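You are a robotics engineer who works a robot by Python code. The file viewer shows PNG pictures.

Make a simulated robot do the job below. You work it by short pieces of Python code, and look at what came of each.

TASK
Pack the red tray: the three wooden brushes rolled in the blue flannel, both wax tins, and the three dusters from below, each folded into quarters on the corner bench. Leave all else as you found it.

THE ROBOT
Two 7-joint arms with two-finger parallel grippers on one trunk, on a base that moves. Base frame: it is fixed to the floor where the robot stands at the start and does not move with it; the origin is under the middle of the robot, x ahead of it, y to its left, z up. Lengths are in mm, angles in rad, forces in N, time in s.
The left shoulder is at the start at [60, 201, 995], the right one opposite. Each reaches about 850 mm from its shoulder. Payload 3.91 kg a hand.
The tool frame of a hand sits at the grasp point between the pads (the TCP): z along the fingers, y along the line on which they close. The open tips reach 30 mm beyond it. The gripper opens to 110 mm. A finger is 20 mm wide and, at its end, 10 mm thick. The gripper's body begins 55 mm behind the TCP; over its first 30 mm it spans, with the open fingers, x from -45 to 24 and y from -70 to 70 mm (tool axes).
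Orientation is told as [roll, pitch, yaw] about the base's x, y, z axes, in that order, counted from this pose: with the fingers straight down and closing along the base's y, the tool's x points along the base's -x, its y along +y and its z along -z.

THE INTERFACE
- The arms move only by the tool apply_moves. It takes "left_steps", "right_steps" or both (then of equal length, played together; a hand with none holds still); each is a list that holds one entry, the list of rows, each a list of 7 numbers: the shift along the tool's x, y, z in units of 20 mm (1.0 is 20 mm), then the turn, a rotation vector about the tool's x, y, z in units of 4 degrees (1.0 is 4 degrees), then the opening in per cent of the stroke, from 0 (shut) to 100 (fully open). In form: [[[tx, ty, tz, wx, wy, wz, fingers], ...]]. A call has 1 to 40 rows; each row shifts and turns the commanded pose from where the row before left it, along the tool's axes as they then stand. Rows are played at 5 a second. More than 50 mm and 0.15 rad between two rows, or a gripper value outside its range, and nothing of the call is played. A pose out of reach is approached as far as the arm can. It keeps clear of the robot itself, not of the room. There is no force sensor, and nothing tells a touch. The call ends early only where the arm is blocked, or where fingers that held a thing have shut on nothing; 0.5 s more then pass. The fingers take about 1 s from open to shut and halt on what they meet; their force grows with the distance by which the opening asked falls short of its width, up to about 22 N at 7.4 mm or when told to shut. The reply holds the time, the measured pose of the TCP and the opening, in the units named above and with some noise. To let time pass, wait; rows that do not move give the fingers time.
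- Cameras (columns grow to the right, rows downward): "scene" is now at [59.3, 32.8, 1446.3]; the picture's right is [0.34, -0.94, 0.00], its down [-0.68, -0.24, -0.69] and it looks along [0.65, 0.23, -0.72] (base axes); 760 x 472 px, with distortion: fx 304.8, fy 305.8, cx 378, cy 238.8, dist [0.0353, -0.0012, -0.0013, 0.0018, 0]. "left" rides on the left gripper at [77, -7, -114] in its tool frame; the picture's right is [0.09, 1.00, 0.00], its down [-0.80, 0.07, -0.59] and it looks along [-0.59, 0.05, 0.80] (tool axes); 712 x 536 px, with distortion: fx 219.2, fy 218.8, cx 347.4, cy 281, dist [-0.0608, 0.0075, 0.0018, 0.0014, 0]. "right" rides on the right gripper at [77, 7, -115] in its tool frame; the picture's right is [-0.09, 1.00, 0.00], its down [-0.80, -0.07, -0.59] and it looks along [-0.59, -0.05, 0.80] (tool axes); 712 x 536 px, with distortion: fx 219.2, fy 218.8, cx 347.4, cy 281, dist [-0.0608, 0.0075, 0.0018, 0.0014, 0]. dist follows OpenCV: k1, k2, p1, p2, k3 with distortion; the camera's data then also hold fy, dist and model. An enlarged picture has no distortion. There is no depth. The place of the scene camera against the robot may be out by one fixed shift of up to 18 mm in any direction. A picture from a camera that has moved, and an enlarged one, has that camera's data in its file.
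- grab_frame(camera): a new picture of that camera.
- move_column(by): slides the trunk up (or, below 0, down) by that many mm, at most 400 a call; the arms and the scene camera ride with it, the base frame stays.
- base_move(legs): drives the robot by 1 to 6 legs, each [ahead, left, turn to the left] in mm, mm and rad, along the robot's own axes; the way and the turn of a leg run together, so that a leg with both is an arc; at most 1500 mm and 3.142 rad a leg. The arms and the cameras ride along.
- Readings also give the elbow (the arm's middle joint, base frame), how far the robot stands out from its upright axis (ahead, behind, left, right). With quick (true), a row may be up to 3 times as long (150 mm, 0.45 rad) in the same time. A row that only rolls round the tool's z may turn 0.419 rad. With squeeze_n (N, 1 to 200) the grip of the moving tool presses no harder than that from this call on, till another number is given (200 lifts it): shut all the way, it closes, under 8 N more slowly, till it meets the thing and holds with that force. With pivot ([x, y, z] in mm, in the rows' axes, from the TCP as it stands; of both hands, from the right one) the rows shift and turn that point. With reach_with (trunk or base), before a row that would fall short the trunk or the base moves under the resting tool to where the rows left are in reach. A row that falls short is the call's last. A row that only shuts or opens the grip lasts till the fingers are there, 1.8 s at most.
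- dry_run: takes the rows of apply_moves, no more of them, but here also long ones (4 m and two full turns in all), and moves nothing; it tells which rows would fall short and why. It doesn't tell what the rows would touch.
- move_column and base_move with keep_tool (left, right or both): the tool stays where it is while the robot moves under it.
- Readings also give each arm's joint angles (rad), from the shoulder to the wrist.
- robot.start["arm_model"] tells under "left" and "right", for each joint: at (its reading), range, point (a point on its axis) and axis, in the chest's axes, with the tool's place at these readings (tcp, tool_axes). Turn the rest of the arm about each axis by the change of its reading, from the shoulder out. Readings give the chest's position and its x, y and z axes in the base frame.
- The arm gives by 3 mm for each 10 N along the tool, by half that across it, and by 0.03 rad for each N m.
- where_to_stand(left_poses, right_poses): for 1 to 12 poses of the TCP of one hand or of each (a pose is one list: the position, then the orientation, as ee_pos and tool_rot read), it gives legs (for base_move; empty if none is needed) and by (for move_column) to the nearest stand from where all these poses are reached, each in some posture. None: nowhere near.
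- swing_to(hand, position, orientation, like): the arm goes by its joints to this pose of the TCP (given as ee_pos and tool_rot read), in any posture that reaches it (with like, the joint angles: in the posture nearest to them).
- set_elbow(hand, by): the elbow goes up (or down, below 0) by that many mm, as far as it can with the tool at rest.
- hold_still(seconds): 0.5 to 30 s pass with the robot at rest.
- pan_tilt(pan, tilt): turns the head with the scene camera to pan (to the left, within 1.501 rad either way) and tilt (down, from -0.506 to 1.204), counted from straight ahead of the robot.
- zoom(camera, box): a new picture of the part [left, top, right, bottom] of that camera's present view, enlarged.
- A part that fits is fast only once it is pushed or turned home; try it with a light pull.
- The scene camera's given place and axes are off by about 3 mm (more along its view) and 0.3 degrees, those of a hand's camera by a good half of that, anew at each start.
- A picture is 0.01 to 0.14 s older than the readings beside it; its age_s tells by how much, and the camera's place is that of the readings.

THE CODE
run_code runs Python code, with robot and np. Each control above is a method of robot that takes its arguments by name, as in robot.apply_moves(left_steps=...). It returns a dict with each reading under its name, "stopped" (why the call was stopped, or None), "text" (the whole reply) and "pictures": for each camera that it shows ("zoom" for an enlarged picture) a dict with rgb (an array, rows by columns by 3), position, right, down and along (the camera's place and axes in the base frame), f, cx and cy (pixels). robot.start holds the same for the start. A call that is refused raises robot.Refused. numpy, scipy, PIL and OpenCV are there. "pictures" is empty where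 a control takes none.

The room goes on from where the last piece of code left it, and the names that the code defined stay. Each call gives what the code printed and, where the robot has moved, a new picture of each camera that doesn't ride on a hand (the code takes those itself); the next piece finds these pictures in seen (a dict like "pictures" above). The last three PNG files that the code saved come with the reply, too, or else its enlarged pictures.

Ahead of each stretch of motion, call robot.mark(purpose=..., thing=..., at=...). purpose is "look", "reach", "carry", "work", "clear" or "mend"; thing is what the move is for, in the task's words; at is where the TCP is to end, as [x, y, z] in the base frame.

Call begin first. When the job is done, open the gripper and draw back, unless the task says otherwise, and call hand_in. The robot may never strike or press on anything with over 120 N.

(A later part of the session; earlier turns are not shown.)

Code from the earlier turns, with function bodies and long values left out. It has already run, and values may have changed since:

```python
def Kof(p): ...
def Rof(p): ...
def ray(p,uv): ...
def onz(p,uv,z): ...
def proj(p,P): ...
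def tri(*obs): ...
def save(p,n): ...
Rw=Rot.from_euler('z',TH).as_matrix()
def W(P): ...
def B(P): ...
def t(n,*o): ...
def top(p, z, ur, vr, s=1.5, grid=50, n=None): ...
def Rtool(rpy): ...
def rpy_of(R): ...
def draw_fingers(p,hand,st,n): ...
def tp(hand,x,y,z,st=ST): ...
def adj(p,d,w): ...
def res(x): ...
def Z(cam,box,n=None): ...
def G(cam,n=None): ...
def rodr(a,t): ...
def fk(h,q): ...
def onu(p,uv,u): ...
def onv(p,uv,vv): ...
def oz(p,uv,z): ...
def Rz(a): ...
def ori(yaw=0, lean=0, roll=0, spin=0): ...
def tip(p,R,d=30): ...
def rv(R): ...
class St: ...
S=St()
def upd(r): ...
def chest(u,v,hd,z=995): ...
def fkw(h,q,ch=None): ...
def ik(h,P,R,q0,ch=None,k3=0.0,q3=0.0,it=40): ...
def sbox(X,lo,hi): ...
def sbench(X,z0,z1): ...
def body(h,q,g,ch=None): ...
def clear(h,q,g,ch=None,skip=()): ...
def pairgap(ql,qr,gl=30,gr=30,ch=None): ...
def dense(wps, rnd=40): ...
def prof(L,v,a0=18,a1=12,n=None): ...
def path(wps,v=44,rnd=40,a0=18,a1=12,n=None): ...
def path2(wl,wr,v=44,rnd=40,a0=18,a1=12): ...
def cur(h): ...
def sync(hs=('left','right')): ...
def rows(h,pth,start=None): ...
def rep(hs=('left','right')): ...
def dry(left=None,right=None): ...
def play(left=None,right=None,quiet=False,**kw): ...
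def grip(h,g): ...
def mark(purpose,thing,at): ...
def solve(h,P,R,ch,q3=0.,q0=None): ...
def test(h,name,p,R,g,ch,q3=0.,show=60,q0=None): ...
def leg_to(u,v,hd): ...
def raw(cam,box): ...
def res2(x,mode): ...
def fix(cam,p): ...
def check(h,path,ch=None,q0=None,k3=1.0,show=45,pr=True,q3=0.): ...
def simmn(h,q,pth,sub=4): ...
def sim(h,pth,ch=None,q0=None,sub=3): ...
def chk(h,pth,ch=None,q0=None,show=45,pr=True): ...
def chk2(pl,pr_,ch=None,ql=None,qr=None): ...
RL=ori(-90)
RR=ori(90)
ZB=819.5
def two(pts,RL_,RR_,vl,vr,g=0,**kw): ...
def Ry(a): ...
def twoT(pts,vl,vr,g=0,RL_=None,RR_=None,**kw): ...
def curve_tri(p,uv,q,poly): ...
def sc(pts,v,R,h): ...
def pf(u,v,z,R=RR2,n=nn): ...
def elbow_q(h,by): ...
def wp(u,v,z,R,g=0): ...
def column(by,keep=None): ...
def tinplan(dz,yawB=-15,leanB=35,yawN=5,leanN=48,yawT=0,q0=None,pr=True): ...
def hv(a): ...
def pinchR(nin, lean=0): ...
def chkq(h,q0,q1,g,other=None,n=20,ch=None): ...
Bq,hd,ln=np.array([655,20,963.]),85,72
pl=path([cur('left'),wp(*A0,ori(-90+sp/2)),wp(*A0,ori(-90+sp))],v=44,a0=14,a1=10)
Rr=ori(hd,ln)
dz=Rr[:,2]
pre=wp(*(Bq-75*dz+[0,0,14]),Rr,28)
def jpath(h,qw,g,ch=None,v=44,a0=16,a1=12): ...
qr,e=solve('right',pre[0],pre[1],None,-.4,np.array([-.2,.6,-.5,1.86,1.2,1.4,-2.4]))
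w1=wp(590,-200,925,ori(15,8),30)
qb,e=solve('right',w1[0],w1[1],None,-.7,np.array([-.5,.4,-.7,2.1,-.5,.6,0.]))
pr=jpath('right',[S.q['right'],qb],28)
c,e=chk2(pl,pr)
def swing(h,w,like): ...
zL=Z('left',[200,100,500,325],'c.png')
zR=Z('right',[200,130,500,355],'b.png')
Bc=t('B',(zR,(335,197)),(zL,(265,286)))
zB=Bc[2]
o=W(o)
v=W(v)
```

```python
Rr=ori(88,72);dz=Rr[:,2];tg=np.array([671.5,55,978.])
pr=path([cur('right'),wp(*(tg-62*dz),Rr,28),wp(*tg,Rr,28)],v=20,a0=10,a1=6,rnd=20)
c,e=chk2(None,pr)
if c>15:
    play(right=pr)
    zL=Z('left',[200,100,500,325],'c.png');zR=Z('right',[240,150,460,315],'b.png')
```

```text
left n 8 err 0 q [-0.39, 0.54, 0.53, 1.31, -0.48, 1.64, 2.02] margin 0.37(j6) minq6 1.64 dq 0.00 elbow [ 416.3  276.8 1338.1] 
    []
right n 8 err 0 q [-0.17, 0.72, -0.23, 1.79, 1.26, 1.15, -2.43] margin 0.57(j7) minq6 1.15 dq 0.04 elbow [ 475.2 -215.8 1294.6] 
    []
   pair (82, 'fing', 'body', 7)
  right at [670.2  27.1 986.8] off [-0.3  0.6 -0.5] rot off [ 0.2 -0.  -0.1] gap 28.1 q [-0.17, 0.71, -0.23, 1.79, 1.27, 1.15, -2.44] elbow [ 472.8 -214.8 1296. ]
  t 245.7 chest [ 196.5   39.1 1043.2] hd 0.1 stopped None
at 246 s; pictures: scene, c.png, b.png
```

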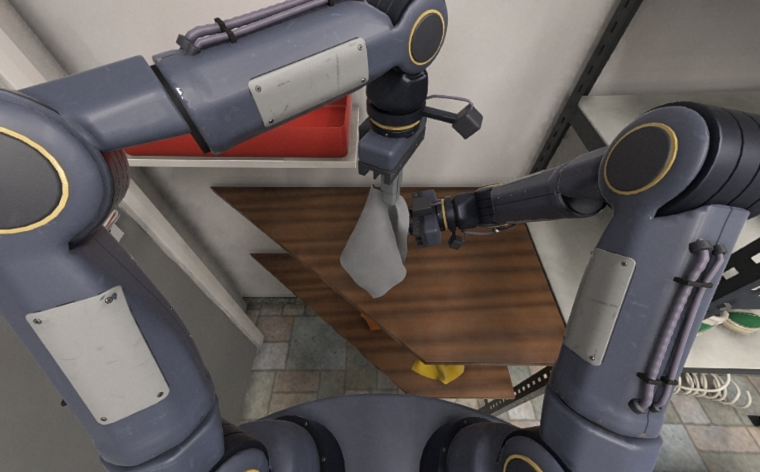

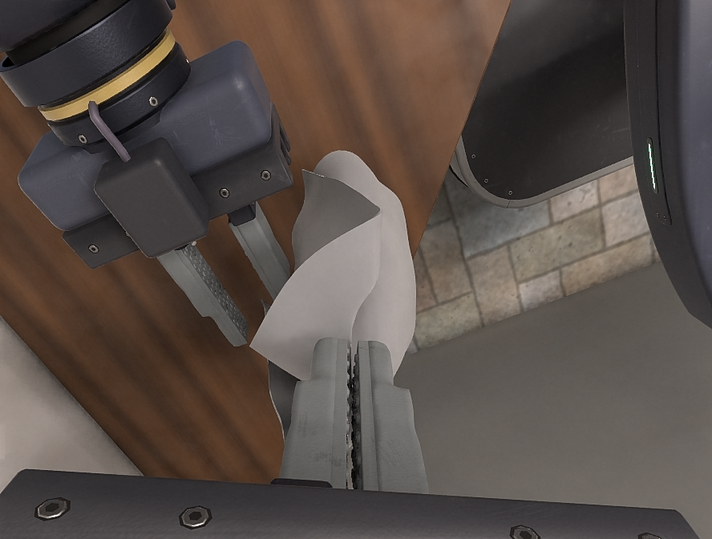

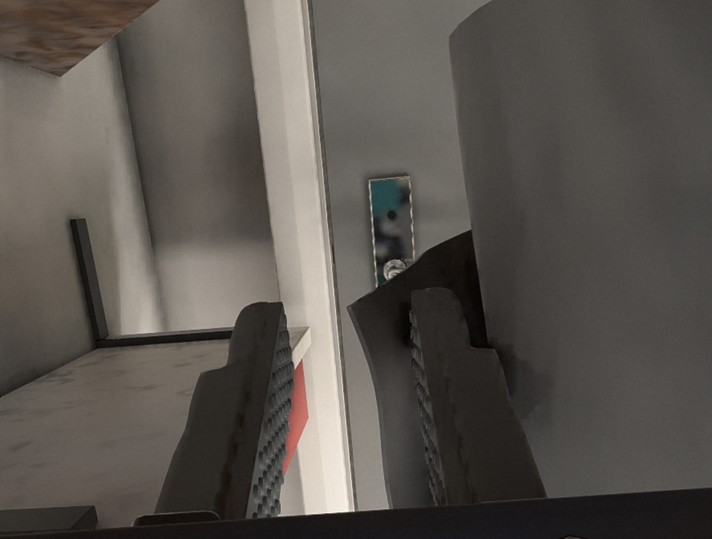

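```python
Bc=t('B',(zR,(348,306)),(zL,(262,300)))
rel=S.R['right'].T@(Bc-S.P['right']);print('in tool',rel)
```

```text
B [669.9  42.2 969.9] [0.3 0.3]
in tool [11.5  0.9 19.6]
at 246 s; pictures: none, as the robot has not moved
```

```python
t1=tg+6*dz+[-4,0,0]
play(right=[wp(*(tg+3*dz+[-4,0,0]),Rr,28),wp(*t1,Rr,28),wp(*t1,Rr,0)])
zL=Z('left',[200,100,500,325],'c.png');zR=Z('right',[240,150,460,315],'b.png')
```

```text
right at [666.3  32.5 984.7] off [-0.4  0.4 -0.7] rot off [ 0.2  0.1 -0.1] gap 1.9 q [-0.17, 0.72, -0.23, 1.81, 1.28, 1.14, -2.45] elbow [ 473.5 -212.9 1296. ]
  t 247.2 chest [ 196.5   39.1 1043.2] hd 0.1 stopped None
at 248 s; pictures: scene, c.png, b.png
```

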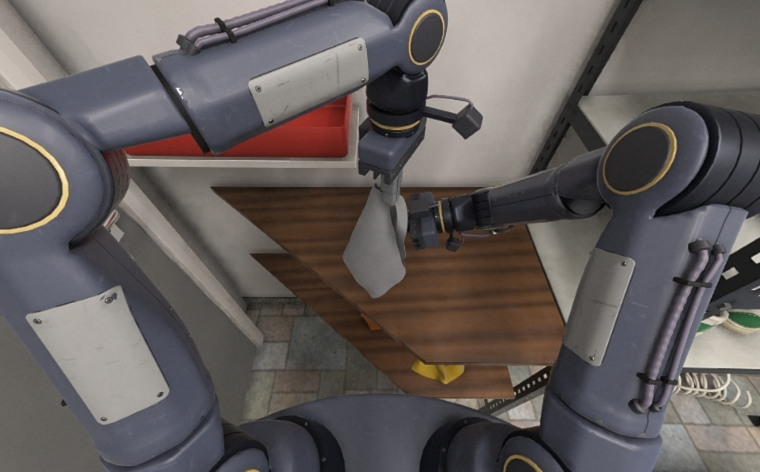

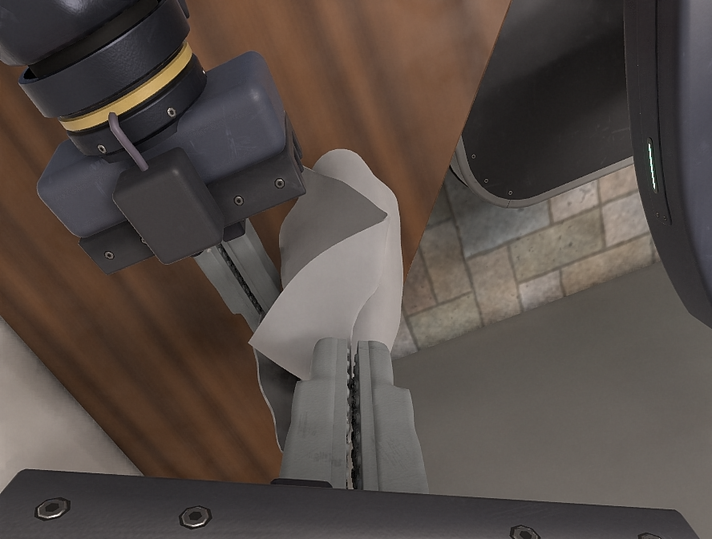

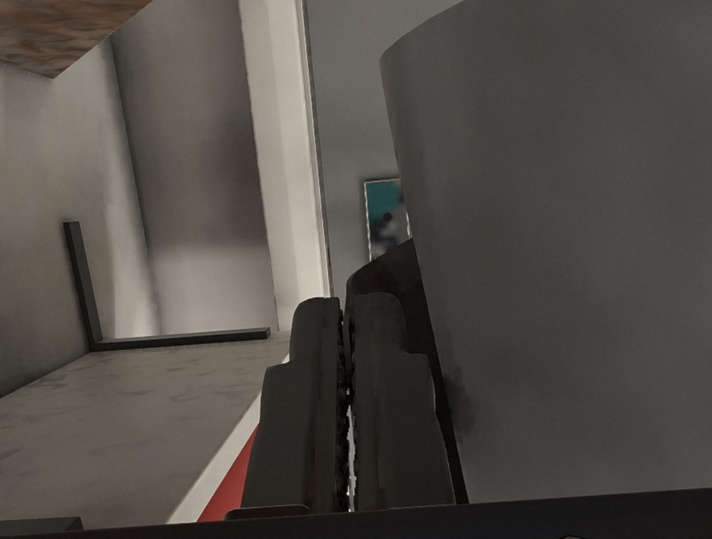

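```python
wl=[cur('left'),wp(595,25,1112,ori(10)),wp(570,10,1095,ori(-45)),wp(545,-10,1075,RL)]
wr=[cur('right'),wp(650,-30,995,ori(89,55)),wp(600,-120,1045,ori(90,28)),wp(545,-180,1095,RR)]
pl,pr=path2(wl,wr,v=40,a0=12,a1=9,rnd=60)
dist=[np.linalg.norm(a[0]+30*a[1][:,2]-b[0]-30*b[1][:,2]) for a,b in zip(pl,pr)];print(np.round(dist))
c,e=chk2(pl,pr)
if c>15 and e<3:
    mark('work','grey duster',pr[-1][0])
    play(left=pl,right=pr)
    zs=Z('scene',[330,170,600,380],'a.png');zL=G('left','c.png');zR=G('right','b.png')
```

```text
[162. 158. 152. 147. 143. 141. 139. 138. 136. 136. 136. 137. 139. 142. 144. 147. 150. 152. 155. 158. 161. 165. 168. 170. 171.]
left n 25 err 0 q [-0.16, 0.73, 1.1, 1.54, -0.74, 1.63, -0.22] margin 0.37(j6) minq6 1.62 dq 0.11 elbow [ 476.4  293.8 1292.9] 
    []
right n 25 err 0 q [-0.77, -0.02, -0.49, 1.79, -0.35, 1.48, -1.23] margin 0.53(j6) minq6 1.14 dq 0.08 elbow [ 252.  -283.4 1359.1] 
    []
   pair (59, 'body', 'body', 17)
  left at [ 544.6  -10.8 1105. ] off [-0.4 -0.8  0. ] rot off [0.1 0.1 0.2] gap 1.9 q [-0.16, 0.74, 1.12, 1.54, -0.75, 1.64, -0.2] elbow [ 479.   293.6 1290. ]
  right at [ 545.6 -180.3 1124.6] off [ 0.6 -0.3 -0.4] rot off [ 0.  -0.  -0.2] gap 1.9 q [-0.75, -0.02, -0.47, 1.79, -0.35, 1.48, -1.23] elbow [ 250.  -282.2 1359. ]
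  t 253.4 chest [ 195.9   38.8 1043.3] hd 0.1 stopped None
at 254 s; pictures: scene, a.png, c.png, b.png
```

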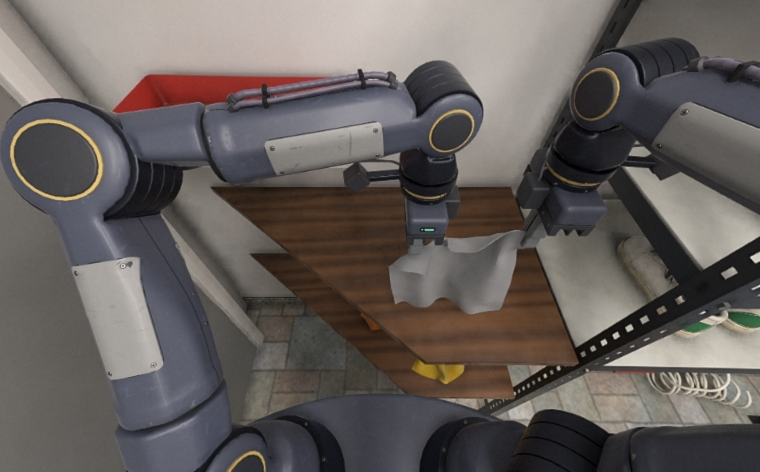

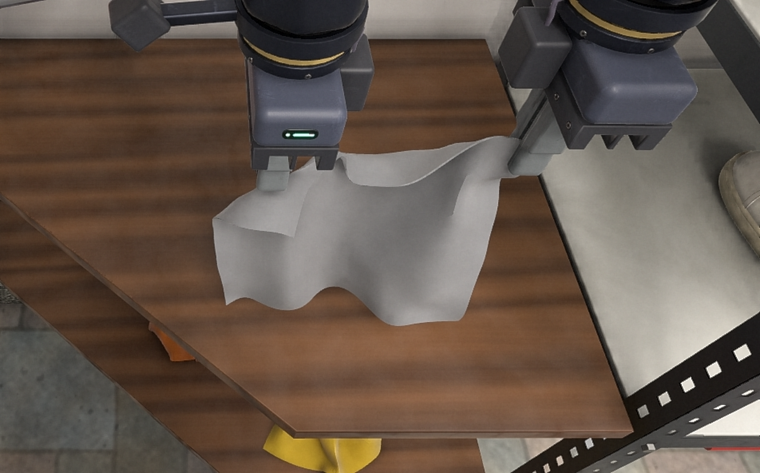

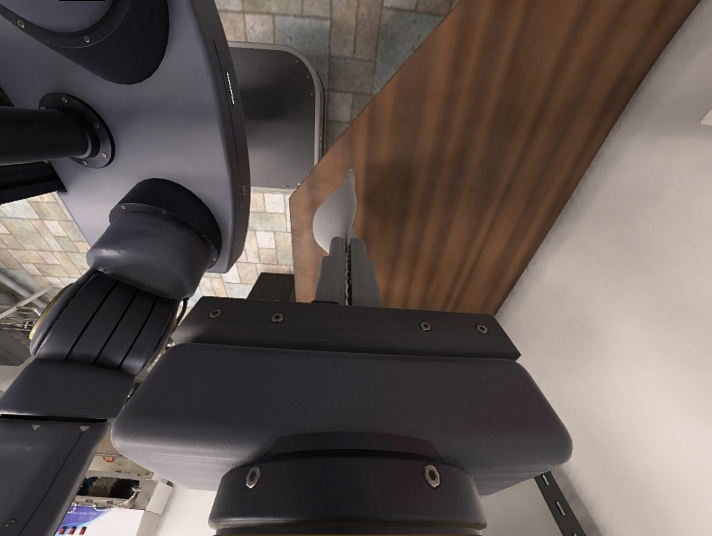

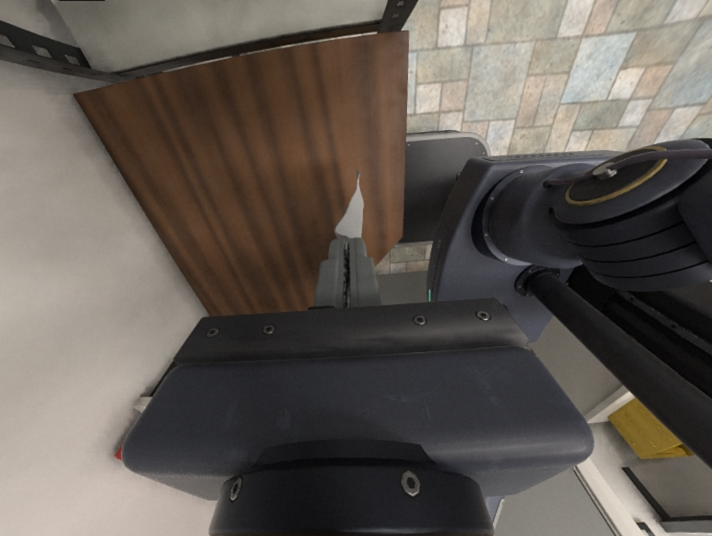

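```python
t('D',(zs,(226,305)),(zL,(351,169)));t('C',(zs,(462,320)),(zR,(358,171)))
e1=[(293,236),(300,205),(316,172),(338,157),(352,182),(400,186),(440,168),(480,142),(505,136),(520,142)]
E=np.array([onu(zs,uv,u) for uv,u in zip(e1,[520,522,528,535,525,525,532,542,545,545])]);print(E,np.linalg.norm(np.diff(E,axis=0),axis=1).sum())
e2=[(226,305),(245,298),(290,309),(315,294),(338,287),(365,302),(395,325),(430,321),(462,320)]
E=np.array([oz(zs,uv,870) for uv in e2]);print(E,np.linalg.norm(np.diff(E,axis=0),axis=1).sum())
```

```text
D [546.6  11.7 861.5] [0.3 0.3]
C [ 525.6 -199.3  884.4] [2.9 2.9]
[[ 520.   -28.9 1035.6]
 [ 522.   -29.2 1073.8]
 [ 528.   -36.3 1104.4]
 [ 535.   -50.4 1111.7]
 [ 525.   -60.9 1097.6]
 [ 525.   -93.8 1093.4]
 [ 532.  -118.7 1104.5]
 [ 542.  -142.5 1119.9]
 [ 545.  -158.6 1122.6]
 [ 545.  -170.7 1116.5]] 229.48101696184668
[[ 542.7   11.9  870. ]
 [ 550.    -6.3  870. ]
 [ 539.2  -48.1  870. ]
 [ 554.8  -73.1  870. ]
 [ 562.3  -95.9  870. ]
 [ 547.  -119.6  870. ]
 [ 524.2 -143.9  870. ]
 [ 528.4 -177.1  870. ]
 [ 529.7 -207.1  870. ]] 241.30241012726495
at 254 s; pictures: none, as the robot has not moved
```

```python
vl,vr=-15,-218
pl,pr=twoT([(520,1052,0)],vl,vr,v=14,a0=8,a1=6)
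c,e=chk2(pl,pr);play(left=pl,right=pr)
zs=Z('scene',[330,170,600,380],'a.png')
pl,pr=twoT([(530,1030,0),(580,990,0),(690,900,0)],vl,vr,v=22,a0=8,a1=7,rnd=20)
c,e=chk2(pl,pr)
if c>15 and e<3:
    play(left=pl,right=pr)
    zs=Z('scene',[350,200,560,350],'b.png');zL=G('left');zR=G('right')
    top(zs,ZB+1.5,(450,780),(-300,80),2.2,n='c.png')
```

```text
left n 6 err 0 q [-0.15, 0.73, 1.12, 1.65, -0.75, 1.56, -0.13] margin 0.38(j6) minq6 1.56 dq 0.02 elbow [ 478.1  294.1 1290.9] 
    []
right n 6 err 0 q [-0.7, -0.11, -0.53, 1.95, -0.41, 1.37, -1.29] margin 0.54(j6) minq6 1.37 dq 0.04 elbow [ 226.3 -302.3 1350.1] 
    []
   pair (67, 'fore', 'fore', 0)
  left at [ 519.8  -16.5 1082.8] off [-0.2 -1.5  0.8] rot off [-0.2  0.2  0.2] gap 1.9 q [-0.16, 0.73, 1.11, 1.65, -0.74, 1.56, -0.13] elbow [ 477.1  294.3 1292. ]
  right at [ 520.2 -217.8 1080.6] off [ 0.2  0.2 -1.4] rot off [ 0.2 -0.  -0.1] gap 1.9 q [-0.69, -0.12, -0.52, 1.96, -0.41, 1.36, -1.3] elbow [ 224.9 -300.1 1350. ]
  t 255.8 chest [ 195.7   38.8 1043.3] hd 0.1 stopped None
left n 13 err 0 q [-0.09, 1.13, 0.86, 1.32, -1.06, 1.4, -0.44] margin 0.47(j6) minq6 1.40 dq 0.05 elbow [ 558.5  262.7 1188.5] 
    [('cam/shelf', 44, 12)]
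right n 13 err 0 q [-0.33, 0.62, -0.53, 1.62, -0.06, 0.92, -1.65] margin 0.67(j6) minq6 0.92 dq 0.08 elbow [ 441.6 -198.5 1322.8] 
    []
   pair (95, 'fore', 'fore', 0)
  left at [689.6 -17.  930.7] off [-0.4 -2.   0.7] rot off [-0.2  0.2  0.2] gap 1.9 q [-0.1, 1.13, 0.87, 1.32, -1.05, 1.4, -0.43] elbow [ 558.4  263.2 1189. ]
  right at [ 689.8 -218.   928.8] off [-0.2  0.  -1.2] rot off [ 0.2  0.1 -0.2] gap 1.9 q [-0.34, 0.62, -0.55, 1.63, -0.04, 0.92, -1.66] elbow [ 439.5 -195.  1324. ]
  t 259.4 chest [ 196.8   38.9 1043.1] hd 0.1 stopped None
at 259 s; pictures: scene, a.png, b.png, c.png
```

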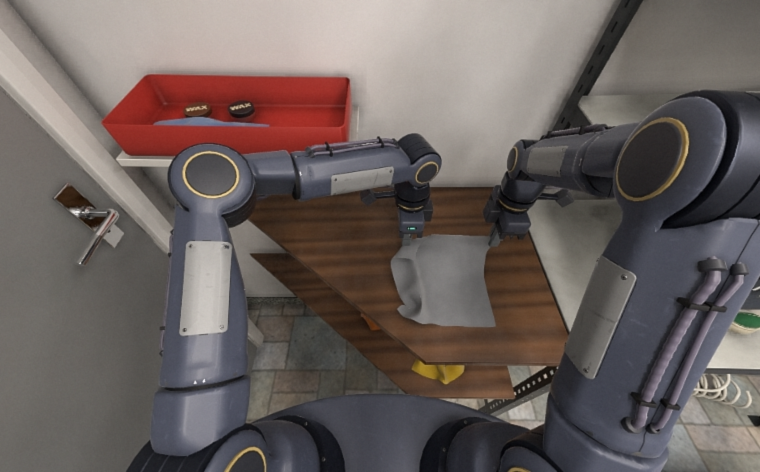

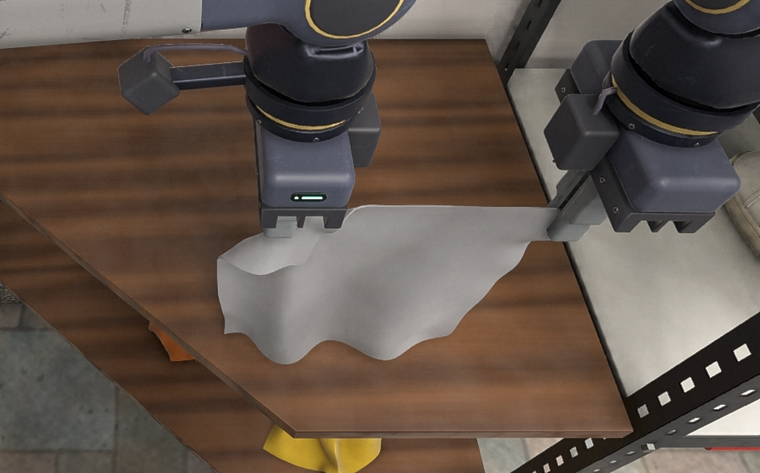

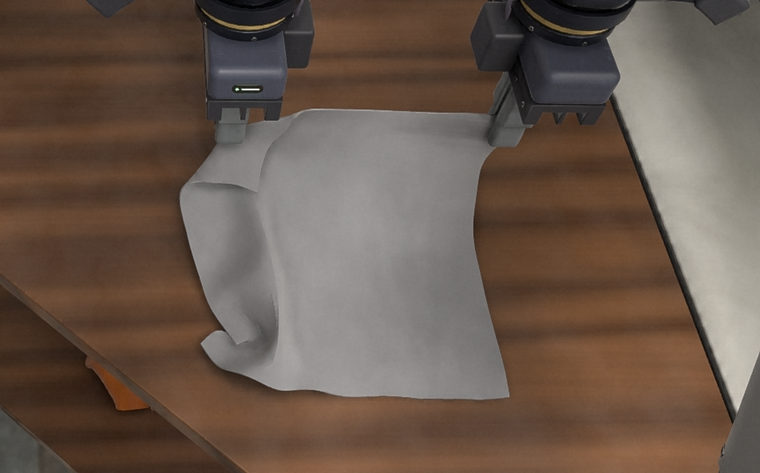

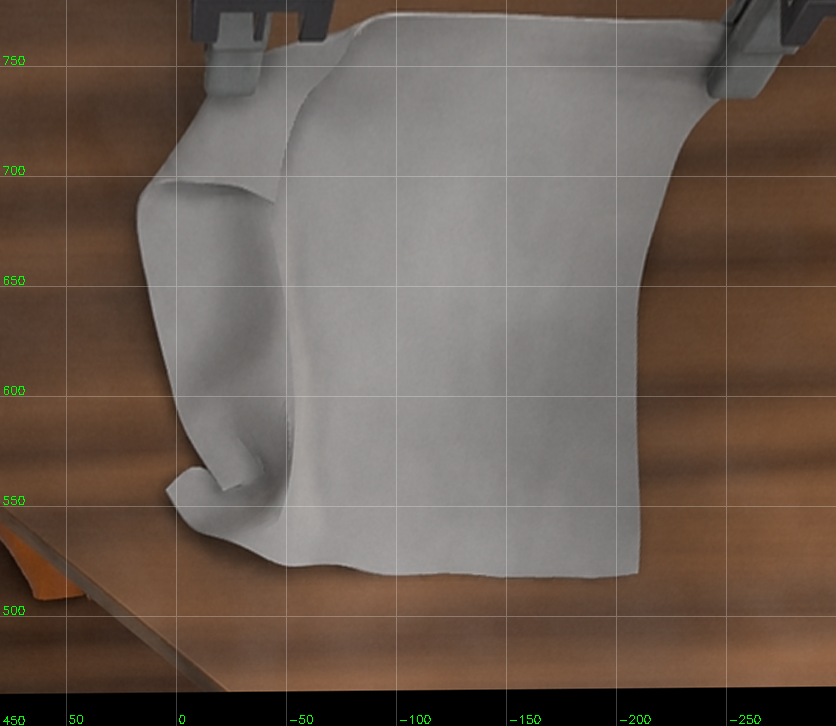

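```python
vl,vr=-42,-243
pl,pr=twoT([(765,858,-3)],vl,vr,v=20,a0=8,a1=7,rnd=20)
c,e=chk2(pl,pr)
if c>15 and e<3:
    play(left=pl,right=pr)
    zs=Z('scene',[350,190,560,340],'b.png');zL=G('left','a.png');zR=G('right')
    top(zs,ZB+1.5,(500,830),(-300,80),2.2,n='c.png')
```

```text
left n 7 err 0 q [-0.19, 1.32, 0.8, 0.98, -1.14, 1.39, -0.6] margin 0.61(j6) minq6 1.39 dq 0.07 elbow [ 577.4  211.4 1141.2] 
    [('fore/shelf', 30, 6), ('cam/shelf', 33, 2), ('fing/bench', 38, 6), ('fore/trayF', 40, 6), ('fore/trayR', 40, 6)]
right n 7 err 0 q [-0.17, 0.83, -0.49, 1.36, 0.02, 0.9, -1.74] margin 1.04(j4) minq6 0.90 dq 0.05 elbow [ 501.3 -200.9 1272.6] 
    [('cam/rack', 27, 6), ('fing/bench', 38, 6)]
   pair (91, 'fore', 'fore', 6)
  left at [763.5 -43.1 888. ] off [ 0.1 -1.1  0. ] rot off [-0.3  0.1 -0.2] gap 1.9 q [-0.19, 1.32, 0.79, 0.98, -1.12, 1.38, -0.6] elbow [ 574.8  212.2 1144. ]
  right at [ 764.  -243.4  886.5] off [ 0.5 -0.4 -1.5] rot off [ 0.1  0.4 -0.1] gap 1.9 q [-0.18, 0.83, -0.5, 1.36, 0.04, 0.91, -1.75] elbow [ 499.9 -197.7 1273. ]
  t 261.3 chest [ 197.3   38.7 1043.2] hd 0.1 stopped None
at 261 s; pictures: scene, b.png, a.png, c.png
```

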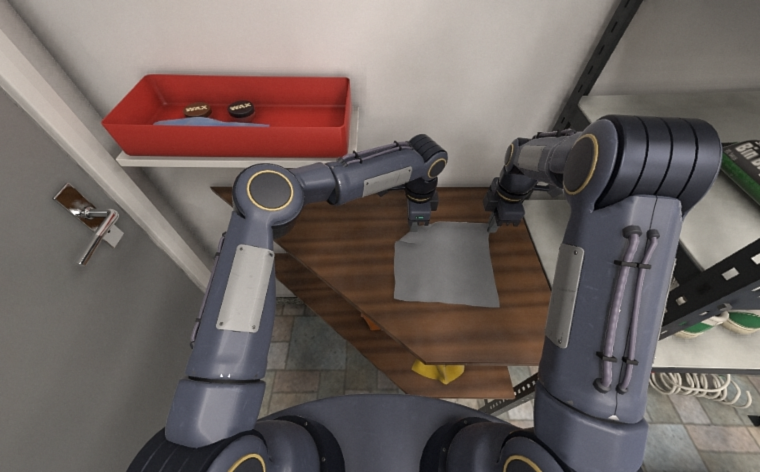

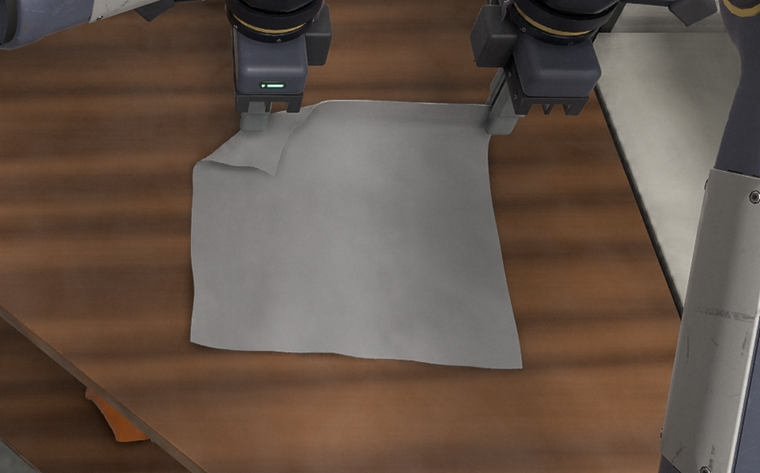

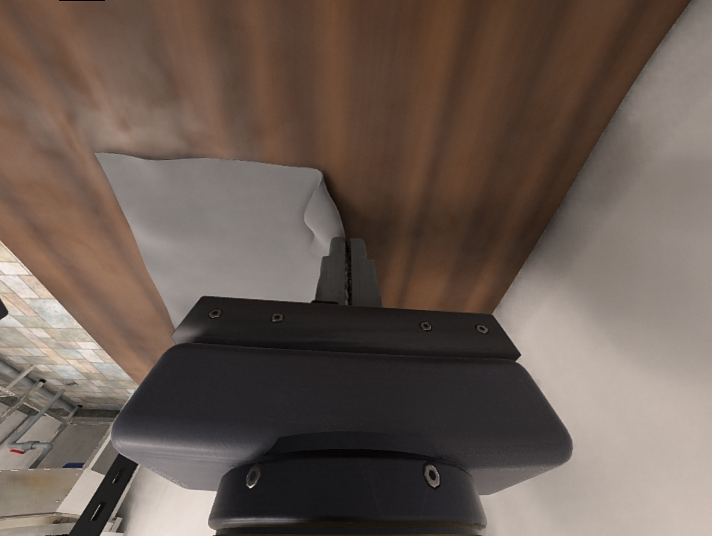

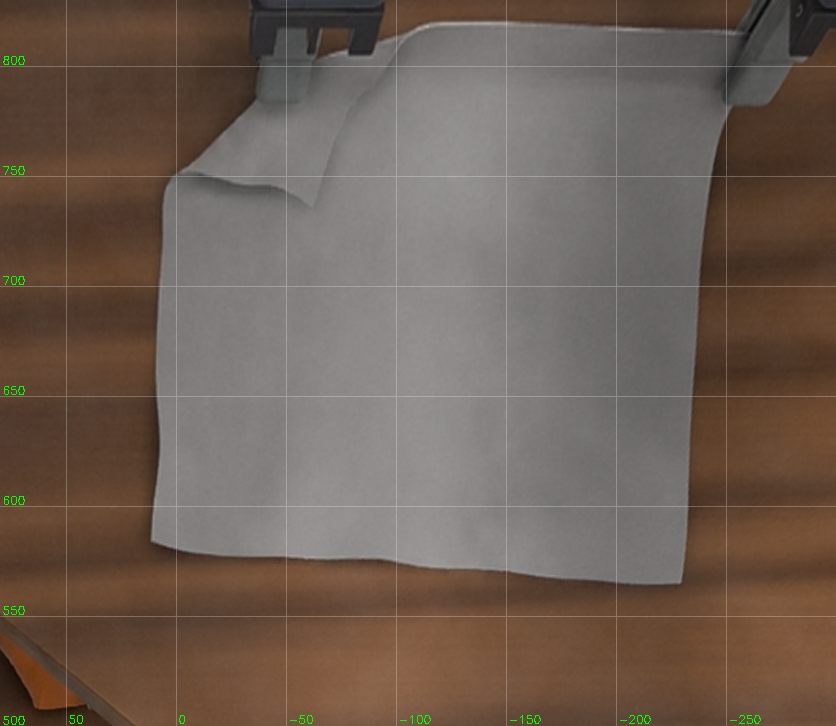

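```python
wl=[cur('left'),wp(735,-39,885,RL),wp(685,-35,905,RL),wp(625,-31,900,RL),wp(585,-28,878,RL)]
wr=[cur('right'),wp(735,-239,895,RR),wp(675,-234,922,Ry(-6)@RR),wp(612,-229,912,Ry(-12)@RR),wp(570,-225,880,Ry(-16)@RR)]
pl,pr=path2(wl,wr,v=22,a0=8,a1=7,rnd=30)
dist=[np.linalg.norm(a[0]+30*a[1][:,2]-b[0]-30*b[1][:,2]) for a,b in zip(pl,pr)];print(np.round(dist))
c,e=chk2(pl,pr)
if c>15 and e<3:
    mark('work','grey duster',tip([585,-226,835],RR))
    play(left=pl,right=pr)
    zs=Z('scene',[350,210,560,350],'b.png');zL=Z('left',[180,100,520,355],'a.png');zR=Z('right',[180,100,520,355],'c.png')
```

```text
[201. 201. 200. 200. 200. 200. 200. 199. 199. 198. 198. 198. 198.]
left n 13 err 0 q [-0.12, 1.05, 0.86, 1.7, -1.06, 1.24, -0.13] margin 0.58(j6) minq6 1.24 dq 0.08 elbow [ 546.5  264.8 1213.5] 
    [('fore/shelf', 32, 0), ('cam/shelf', 36, 2), ('fore/trayF', 42, 0), ('fore/trayR', 42, 0), ('fing/bench', 43, 0)]
right n 13 err 0 q [-0.56, 0.26, -0.78, 2.31, -0.32, 0.31, -1.5] margin 0.34(j4) minq6 0.31 dq 0.11 elbow [ 332.1 -231.9 1365.4] 
    [('cam/rack', 28, 0), ('fing/bench', 44, 0)]
   pair (91, 'fore', 'fore', 0)
  left at [585.2 -28.7 908.2] off [ 0.2 -0.7  0.2] rot off [-0.1 -0.2 -0.1] gap 1.9 q [-0.11, 1.06, 0.88, 1.7, -1.08, 1.26, -0.12] elbow [ 547.1  267.1 1209. ]
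  right at [ 561.8 -225.3  907.6] off [ 0.1 -0.3 -1.2] rot off [0.1 0.1 0. ] gap 1.9 q [-0.52, 0.26, -0.74, 2.31, -0.35, 0.31, -1.48] elbow [ 330.1 -233.6 1365. ]
  t 264.3 chest [ 196.1   38.7 1043.1] hd 0.1 stopped None
at 265 s; pictures: scene, b.png, a.png, c.png
```

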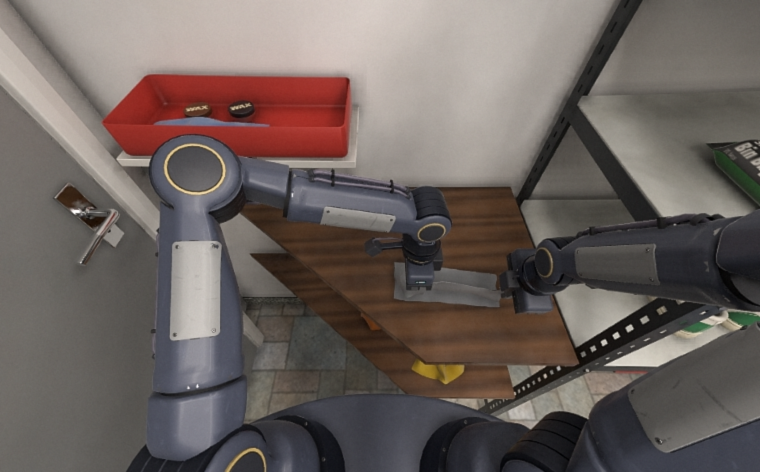

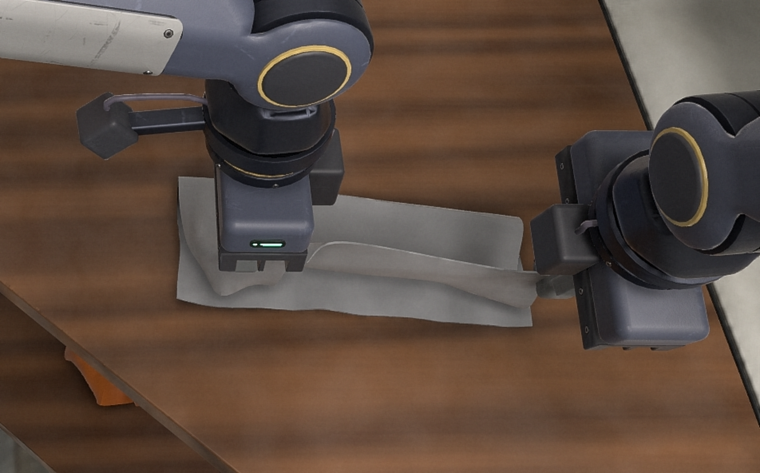

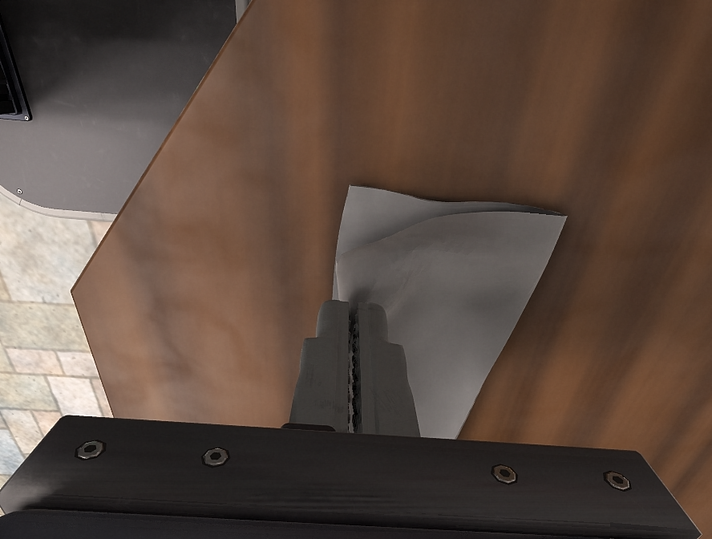

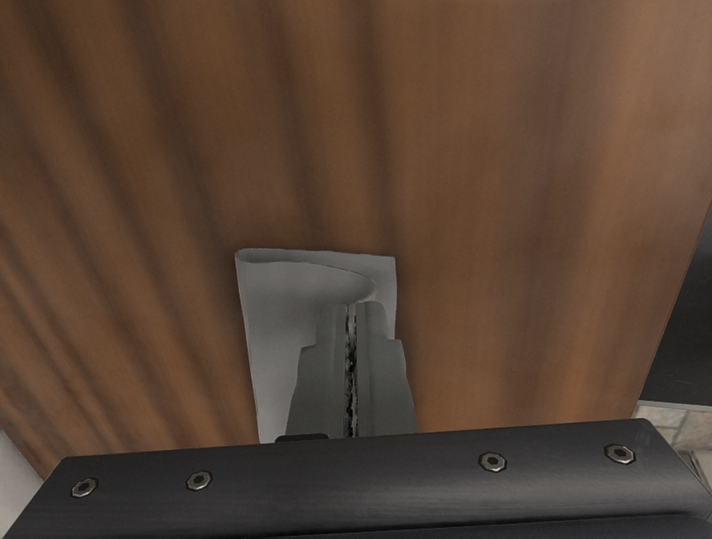

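```python
print('D',oz(zs,(177,298),821),oz(zL,(349,185),821),'C',oz(zs,(532,327),821),oz(zR,(395,257),821))
t('fold L',(zs,(178,177)),(zL,(567,216)));t('fold R',(zs,(521,217)),(zR,(236,255)))
t('ear crease',(zs,(222,294)),(zL,(337,262)))
zs2=Z('scene',[390,262,470,312],'b.png');zL2=Z('left',[300,170,420,260],'a.png')
```

```text
D [583.4  10.9 821. ] [580.3   9.6 821. ] C [ 564.1 -229.4  821. ] [ 564.2 -230.3  821. ]
fold L [672.1   8.8 837.5] [0.1 0.1]
fold R [ 641.9 -235.4  834.1] [0.6 0.6]
ear crease [577.4 -18.4 839.6] [0. 0.]
at 265 s; pictures: b.png, a.png
```

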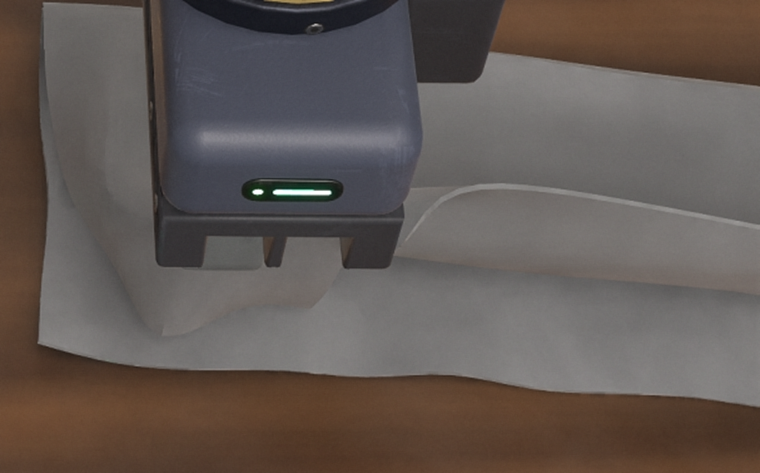

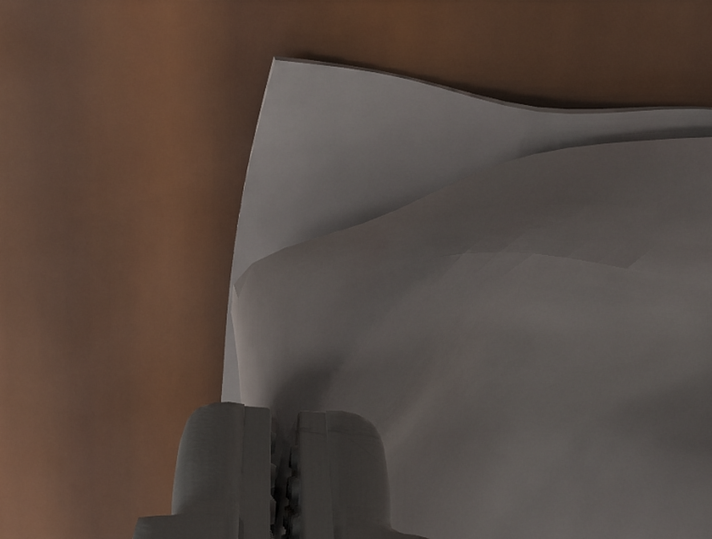

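```python
wl=[cur('left'),wp(650,-32,897,RL),wp(706,-36,893,Ry(8)@RL)]
wr=[cur('right'),wp(630,-230,915,Ry(-8)@RR),wp(688,-235,921,RR)]
pl,pr=path2(wl,wr,v=22,a0=8,a1=8,rnd=30)
wl=[pl[-1],wp(668,-33,856,Ry(14)@RL)]
wr=[pr[-1],wp(634,-231,870,Ry(-8)@RR)]
pl2,pr2=path2(wl,wr,v=16,a0=8,a1=8)
c,e=chk2(pl+pl2,pr+pr2)
if c>15 and e<3:
    mark('mend','grey duster',pr2[-1][0])
    play(left=pl+pl2,right=pr+pr2)
    zs=Z('scene',[370,220,530,320],'b.png');zL=Z('left',[220,130,480,325],'a.png');zR=Z('right',[220,130,480,325],'c.png')
```

```text
left n 15 err 0 q [-0.11, 1.3, 0.87, 1.15, -0.95, 1.51, -0.52] margin 0.46(j6) minq6 1.27 dq 0.12 elbow [ 578.5  236.9 1139.1] 
    [('cam/shelf', 34, 8), ('fing/bench', 34, 14), ('fore/shelf', 34, 14), ('fore/trayF', 43, 8), ('fore/trayR', 43, 8)]
right n 15 err 0 q [-0.34, 0.48, -0.58, 1.98, -0.12, 0.55, -1.65] margin 0.38(j4) minq6 0.35 dq 0.11 elbow [ 402.2 -217.5 1342.6] 
    [('cam/rack', 35, 8)]
   pair (99, 'fore', 'fore', 3)
  left at [675.  -34.3 885.5] off [-0.2 -1.3  0.4] rot off [-0.2 -0.2 -0.2] gap 1.9 q [-0.11, 1.3, 0.87, 1.16, -0.96, 1.51, -0.52] elbow [ 577.5  238.7 1140. ]
  right at [ 630.1 -230.9  898.3] off [ 0.2  0.1 -1.4] rot off [ 0.1 -0.1 -0.2] gap 1.9 q [-0.34, 0.48, -0.59, 1.99, -0.12, 0.55, -1.66] elbow [ 400.7 -215.5 1343. ]
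  t 268.0 chest [ 196.7   38.8 1042.9] hd 0.1 stopped None
at 268 s; pictures: scene, b.png, a.png, c.png
```

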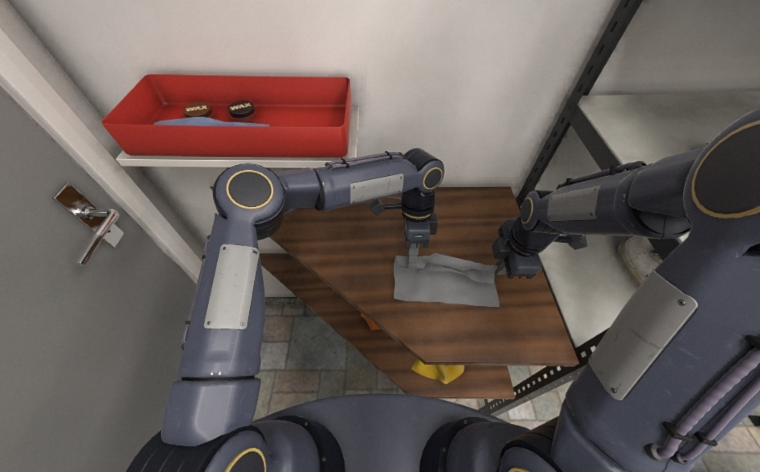

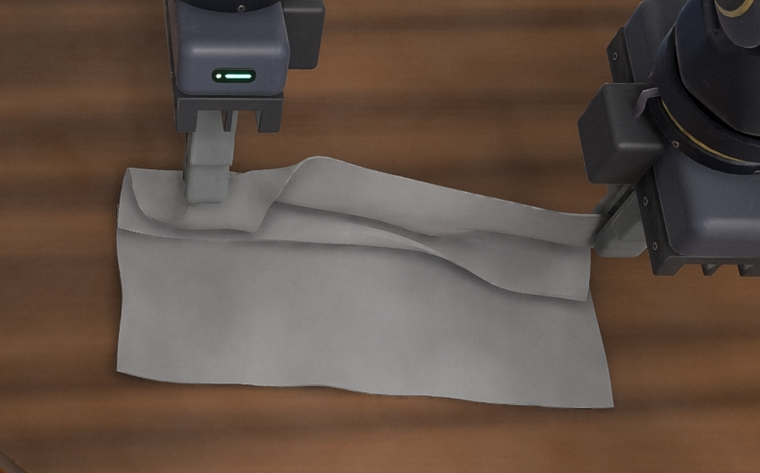

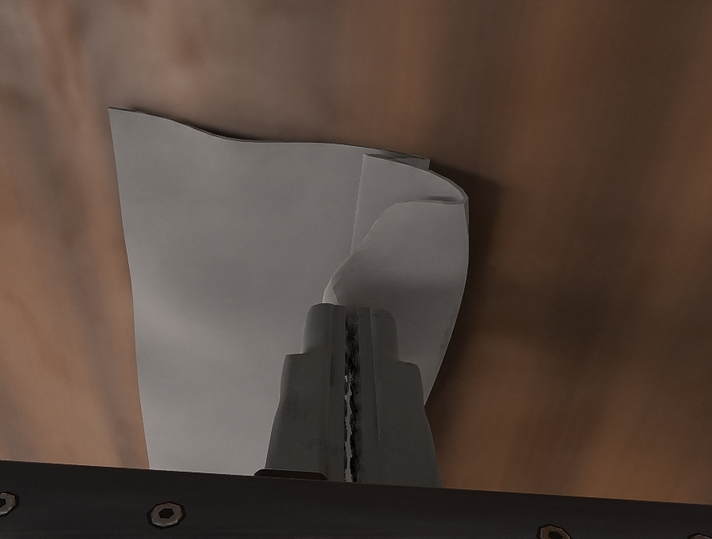

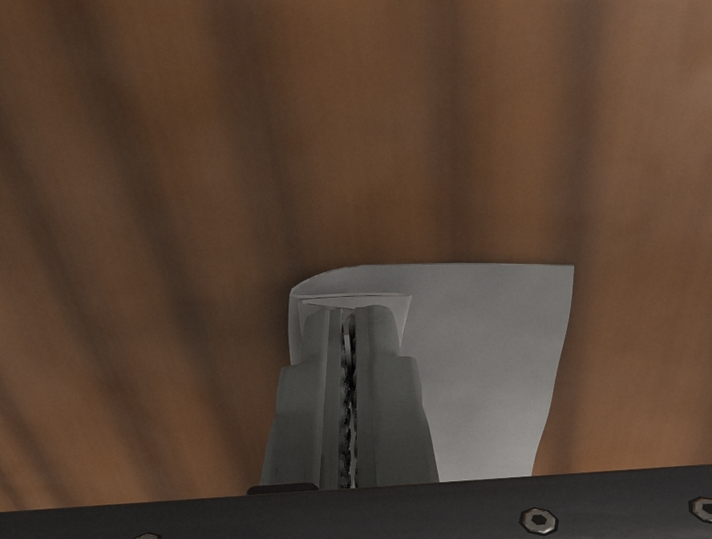

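```python
import inspect
rep()
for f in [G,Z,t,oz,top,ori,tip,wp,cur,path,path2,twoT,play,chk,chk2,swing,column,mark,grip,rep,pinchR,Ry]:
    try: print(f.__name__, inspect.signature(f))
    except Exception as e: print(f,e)
ps=G('scene','s0'); pl=G('left','l0'); pr=G('right','r0')
```

```text
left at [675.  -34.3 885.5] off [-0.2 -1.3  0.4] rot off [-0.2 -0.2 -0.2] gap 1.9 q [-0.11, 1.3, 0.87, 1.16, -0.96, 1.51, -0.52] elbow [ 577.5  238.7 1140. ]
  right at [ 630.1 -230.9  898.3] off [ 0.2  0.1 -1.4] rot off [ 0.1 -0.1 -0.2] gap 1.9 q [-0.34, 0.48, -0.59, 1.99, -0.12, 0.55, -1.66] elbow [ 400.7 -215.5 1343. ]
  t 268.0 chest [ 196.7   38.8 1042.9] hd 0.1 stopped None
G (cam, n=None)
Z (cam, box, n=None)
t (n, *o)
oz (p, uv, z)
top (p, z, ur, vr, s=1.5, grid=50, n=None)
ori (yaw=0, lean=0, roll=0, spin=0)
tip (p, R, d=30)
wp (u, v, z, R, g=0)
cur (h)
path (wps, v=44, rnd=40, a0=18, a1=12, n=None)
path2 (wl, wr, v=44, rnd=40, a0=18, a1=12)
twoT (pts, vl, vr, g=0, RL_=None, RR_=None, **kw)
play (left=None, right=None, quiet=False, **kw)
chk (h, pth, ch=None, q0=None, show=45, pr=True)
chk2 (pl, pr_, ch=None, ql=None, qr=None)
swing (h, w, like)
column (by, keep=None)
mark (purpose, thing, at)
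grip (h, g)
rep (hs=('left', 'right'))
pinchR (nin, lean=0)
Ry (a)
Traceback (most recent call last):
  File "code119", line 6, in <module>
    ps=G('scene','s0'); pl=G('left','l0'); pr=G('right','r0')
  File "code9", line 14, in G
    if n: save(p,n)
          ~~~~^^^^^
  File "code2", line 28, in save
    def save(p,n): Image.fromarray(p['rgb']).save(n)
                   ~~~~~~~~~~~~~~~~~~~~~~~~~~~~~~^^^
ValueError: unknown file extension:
at 268 s; pictures: none, as the robot has not moved
```

```python
ps=G('scene','s0.png'); pl=G('left','l0.png'); pr=G('right','r0.png')
print(S.g if hasattr(S,'g') else None)
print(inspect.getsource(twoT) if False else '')
```

```text
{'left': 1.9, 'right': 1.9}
at 268 s; pictures: s0.png, l0.png, r0.png
```

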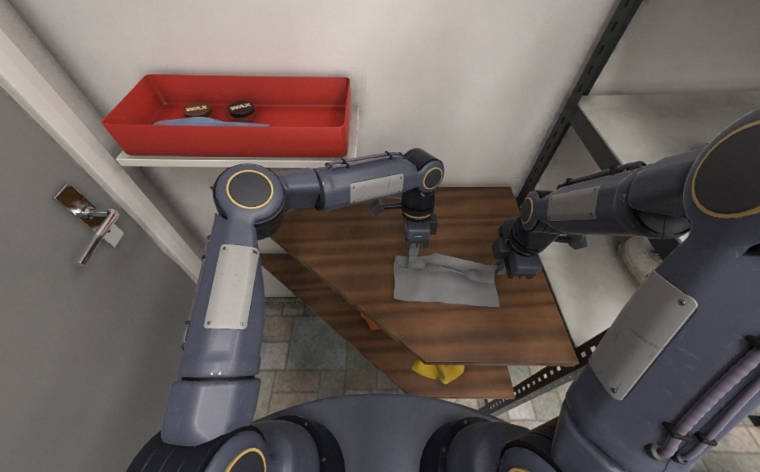

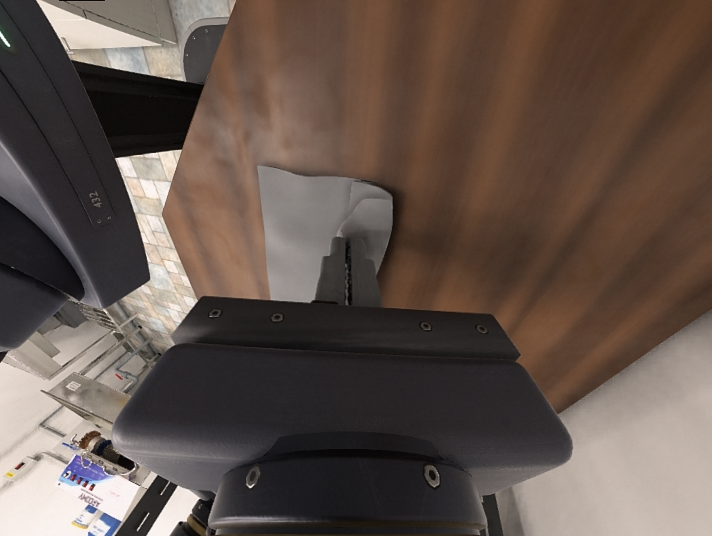

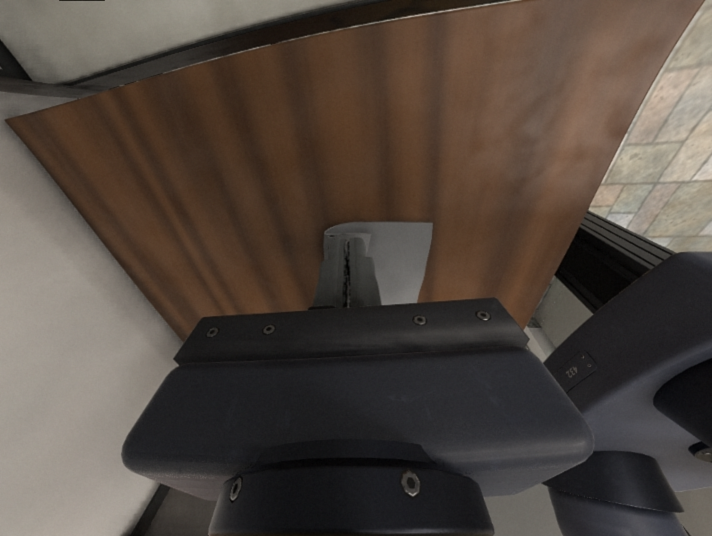

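```python
z1=Z('scene',[380,220,540,320],'z1.png')
z2=Z('left',[240,140,420,300],'z2.png')
z3=Z('right',[290,190,450,320],'z3.png')
print(cur('left'),cur('right'))
```

```text
(array([675.3, -33. , 885.1]), array([[-0. ,  1. , -0.2],
       [ 1. ,  0. ,  0. ],
       [ 0. , -0.2, -1. ]]), np.float64(0.0)) (array([ 629.8, -231. ,  899.7]), array([[-0. , -1. ,  0.1],
       [-1. ,  0. , -0. ],
       [-0. , -0.1, -1. ]]), np.float64(0.0))
at 268 s; pictures: z1.png, z2.png, z3.png
```

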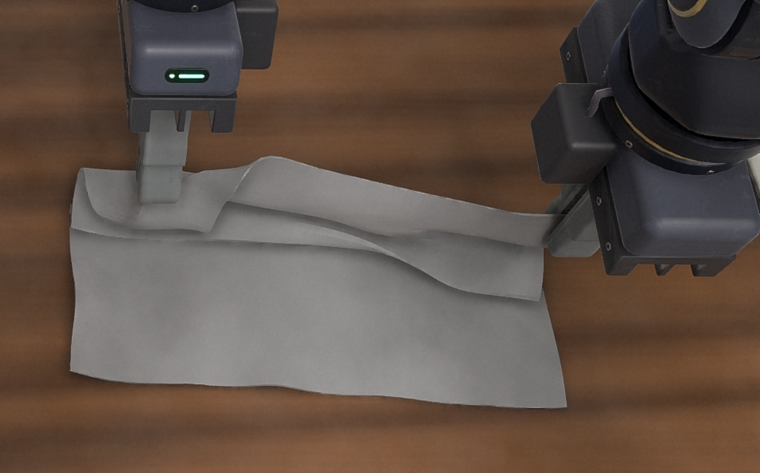

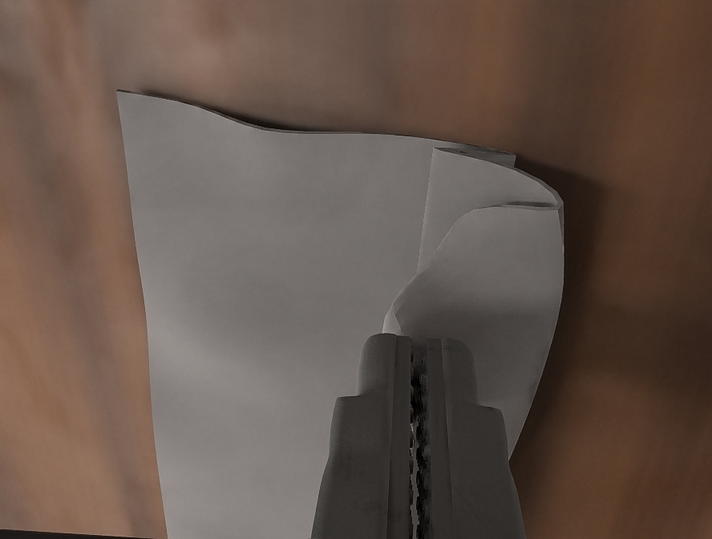

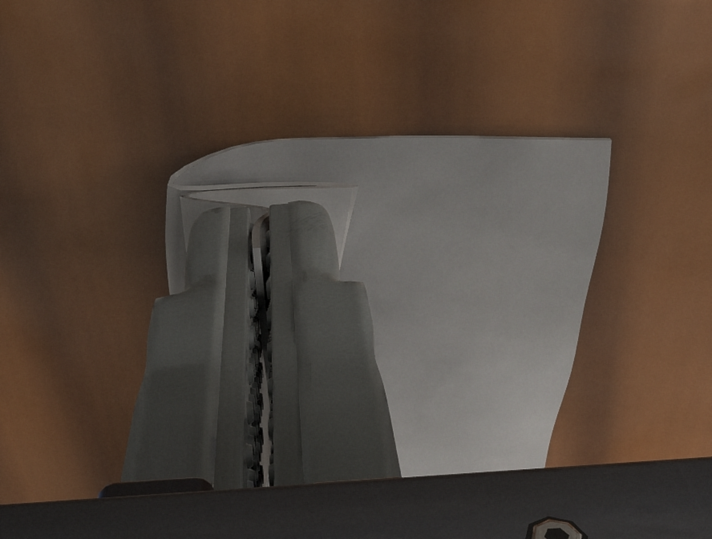

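```python
wl=[cur('left'),wp(715,-33,884,Ry(8)@RL),wp(762,-33,860,Ry(10)@RL)]
wr=[cur('right'),wp(705,-232,902,Ry(0)@RR),wp(772,-234,864,Ry(20)@RR)]
pl_,pr_=path2(wl,wr,v=22)
print(len(pl_),chk2(pl_,pr_))
```

```text
left n 10 err 0 q [-0.23, 1.43, 0.84, 0.67, -1.02, 1.63, -0.79] margin 0.38(j6) minq6 1.52 dq 0.08 elbow [ 581.3  185.6 1112.7] 
    [('fore/shelf', 7, 9), ('fore/trayF', 19, 9), ('fore/trayR', 19, 9), ('cam/shelf', 32, 5), ('fing/bench', 39, 9)]
right n 10 err 0 q [-0.08, 1.13, -0.47, 0.77, 0.02, 1.58, -1.71] margin 0.42(j6) minq6 0.64 dq 0.17 elbow [ 560.6 -191.  1186.6] 
    [('cam/rack', 36, 9), ('fing/bench', 41, 9)]
   pair (85, 'fore', 'fore', 9)
10 (np.float64(6.84367502701884), np.float64(0.03287835896329684))
at 268 s; pictures: none, as the robot has not moved
```

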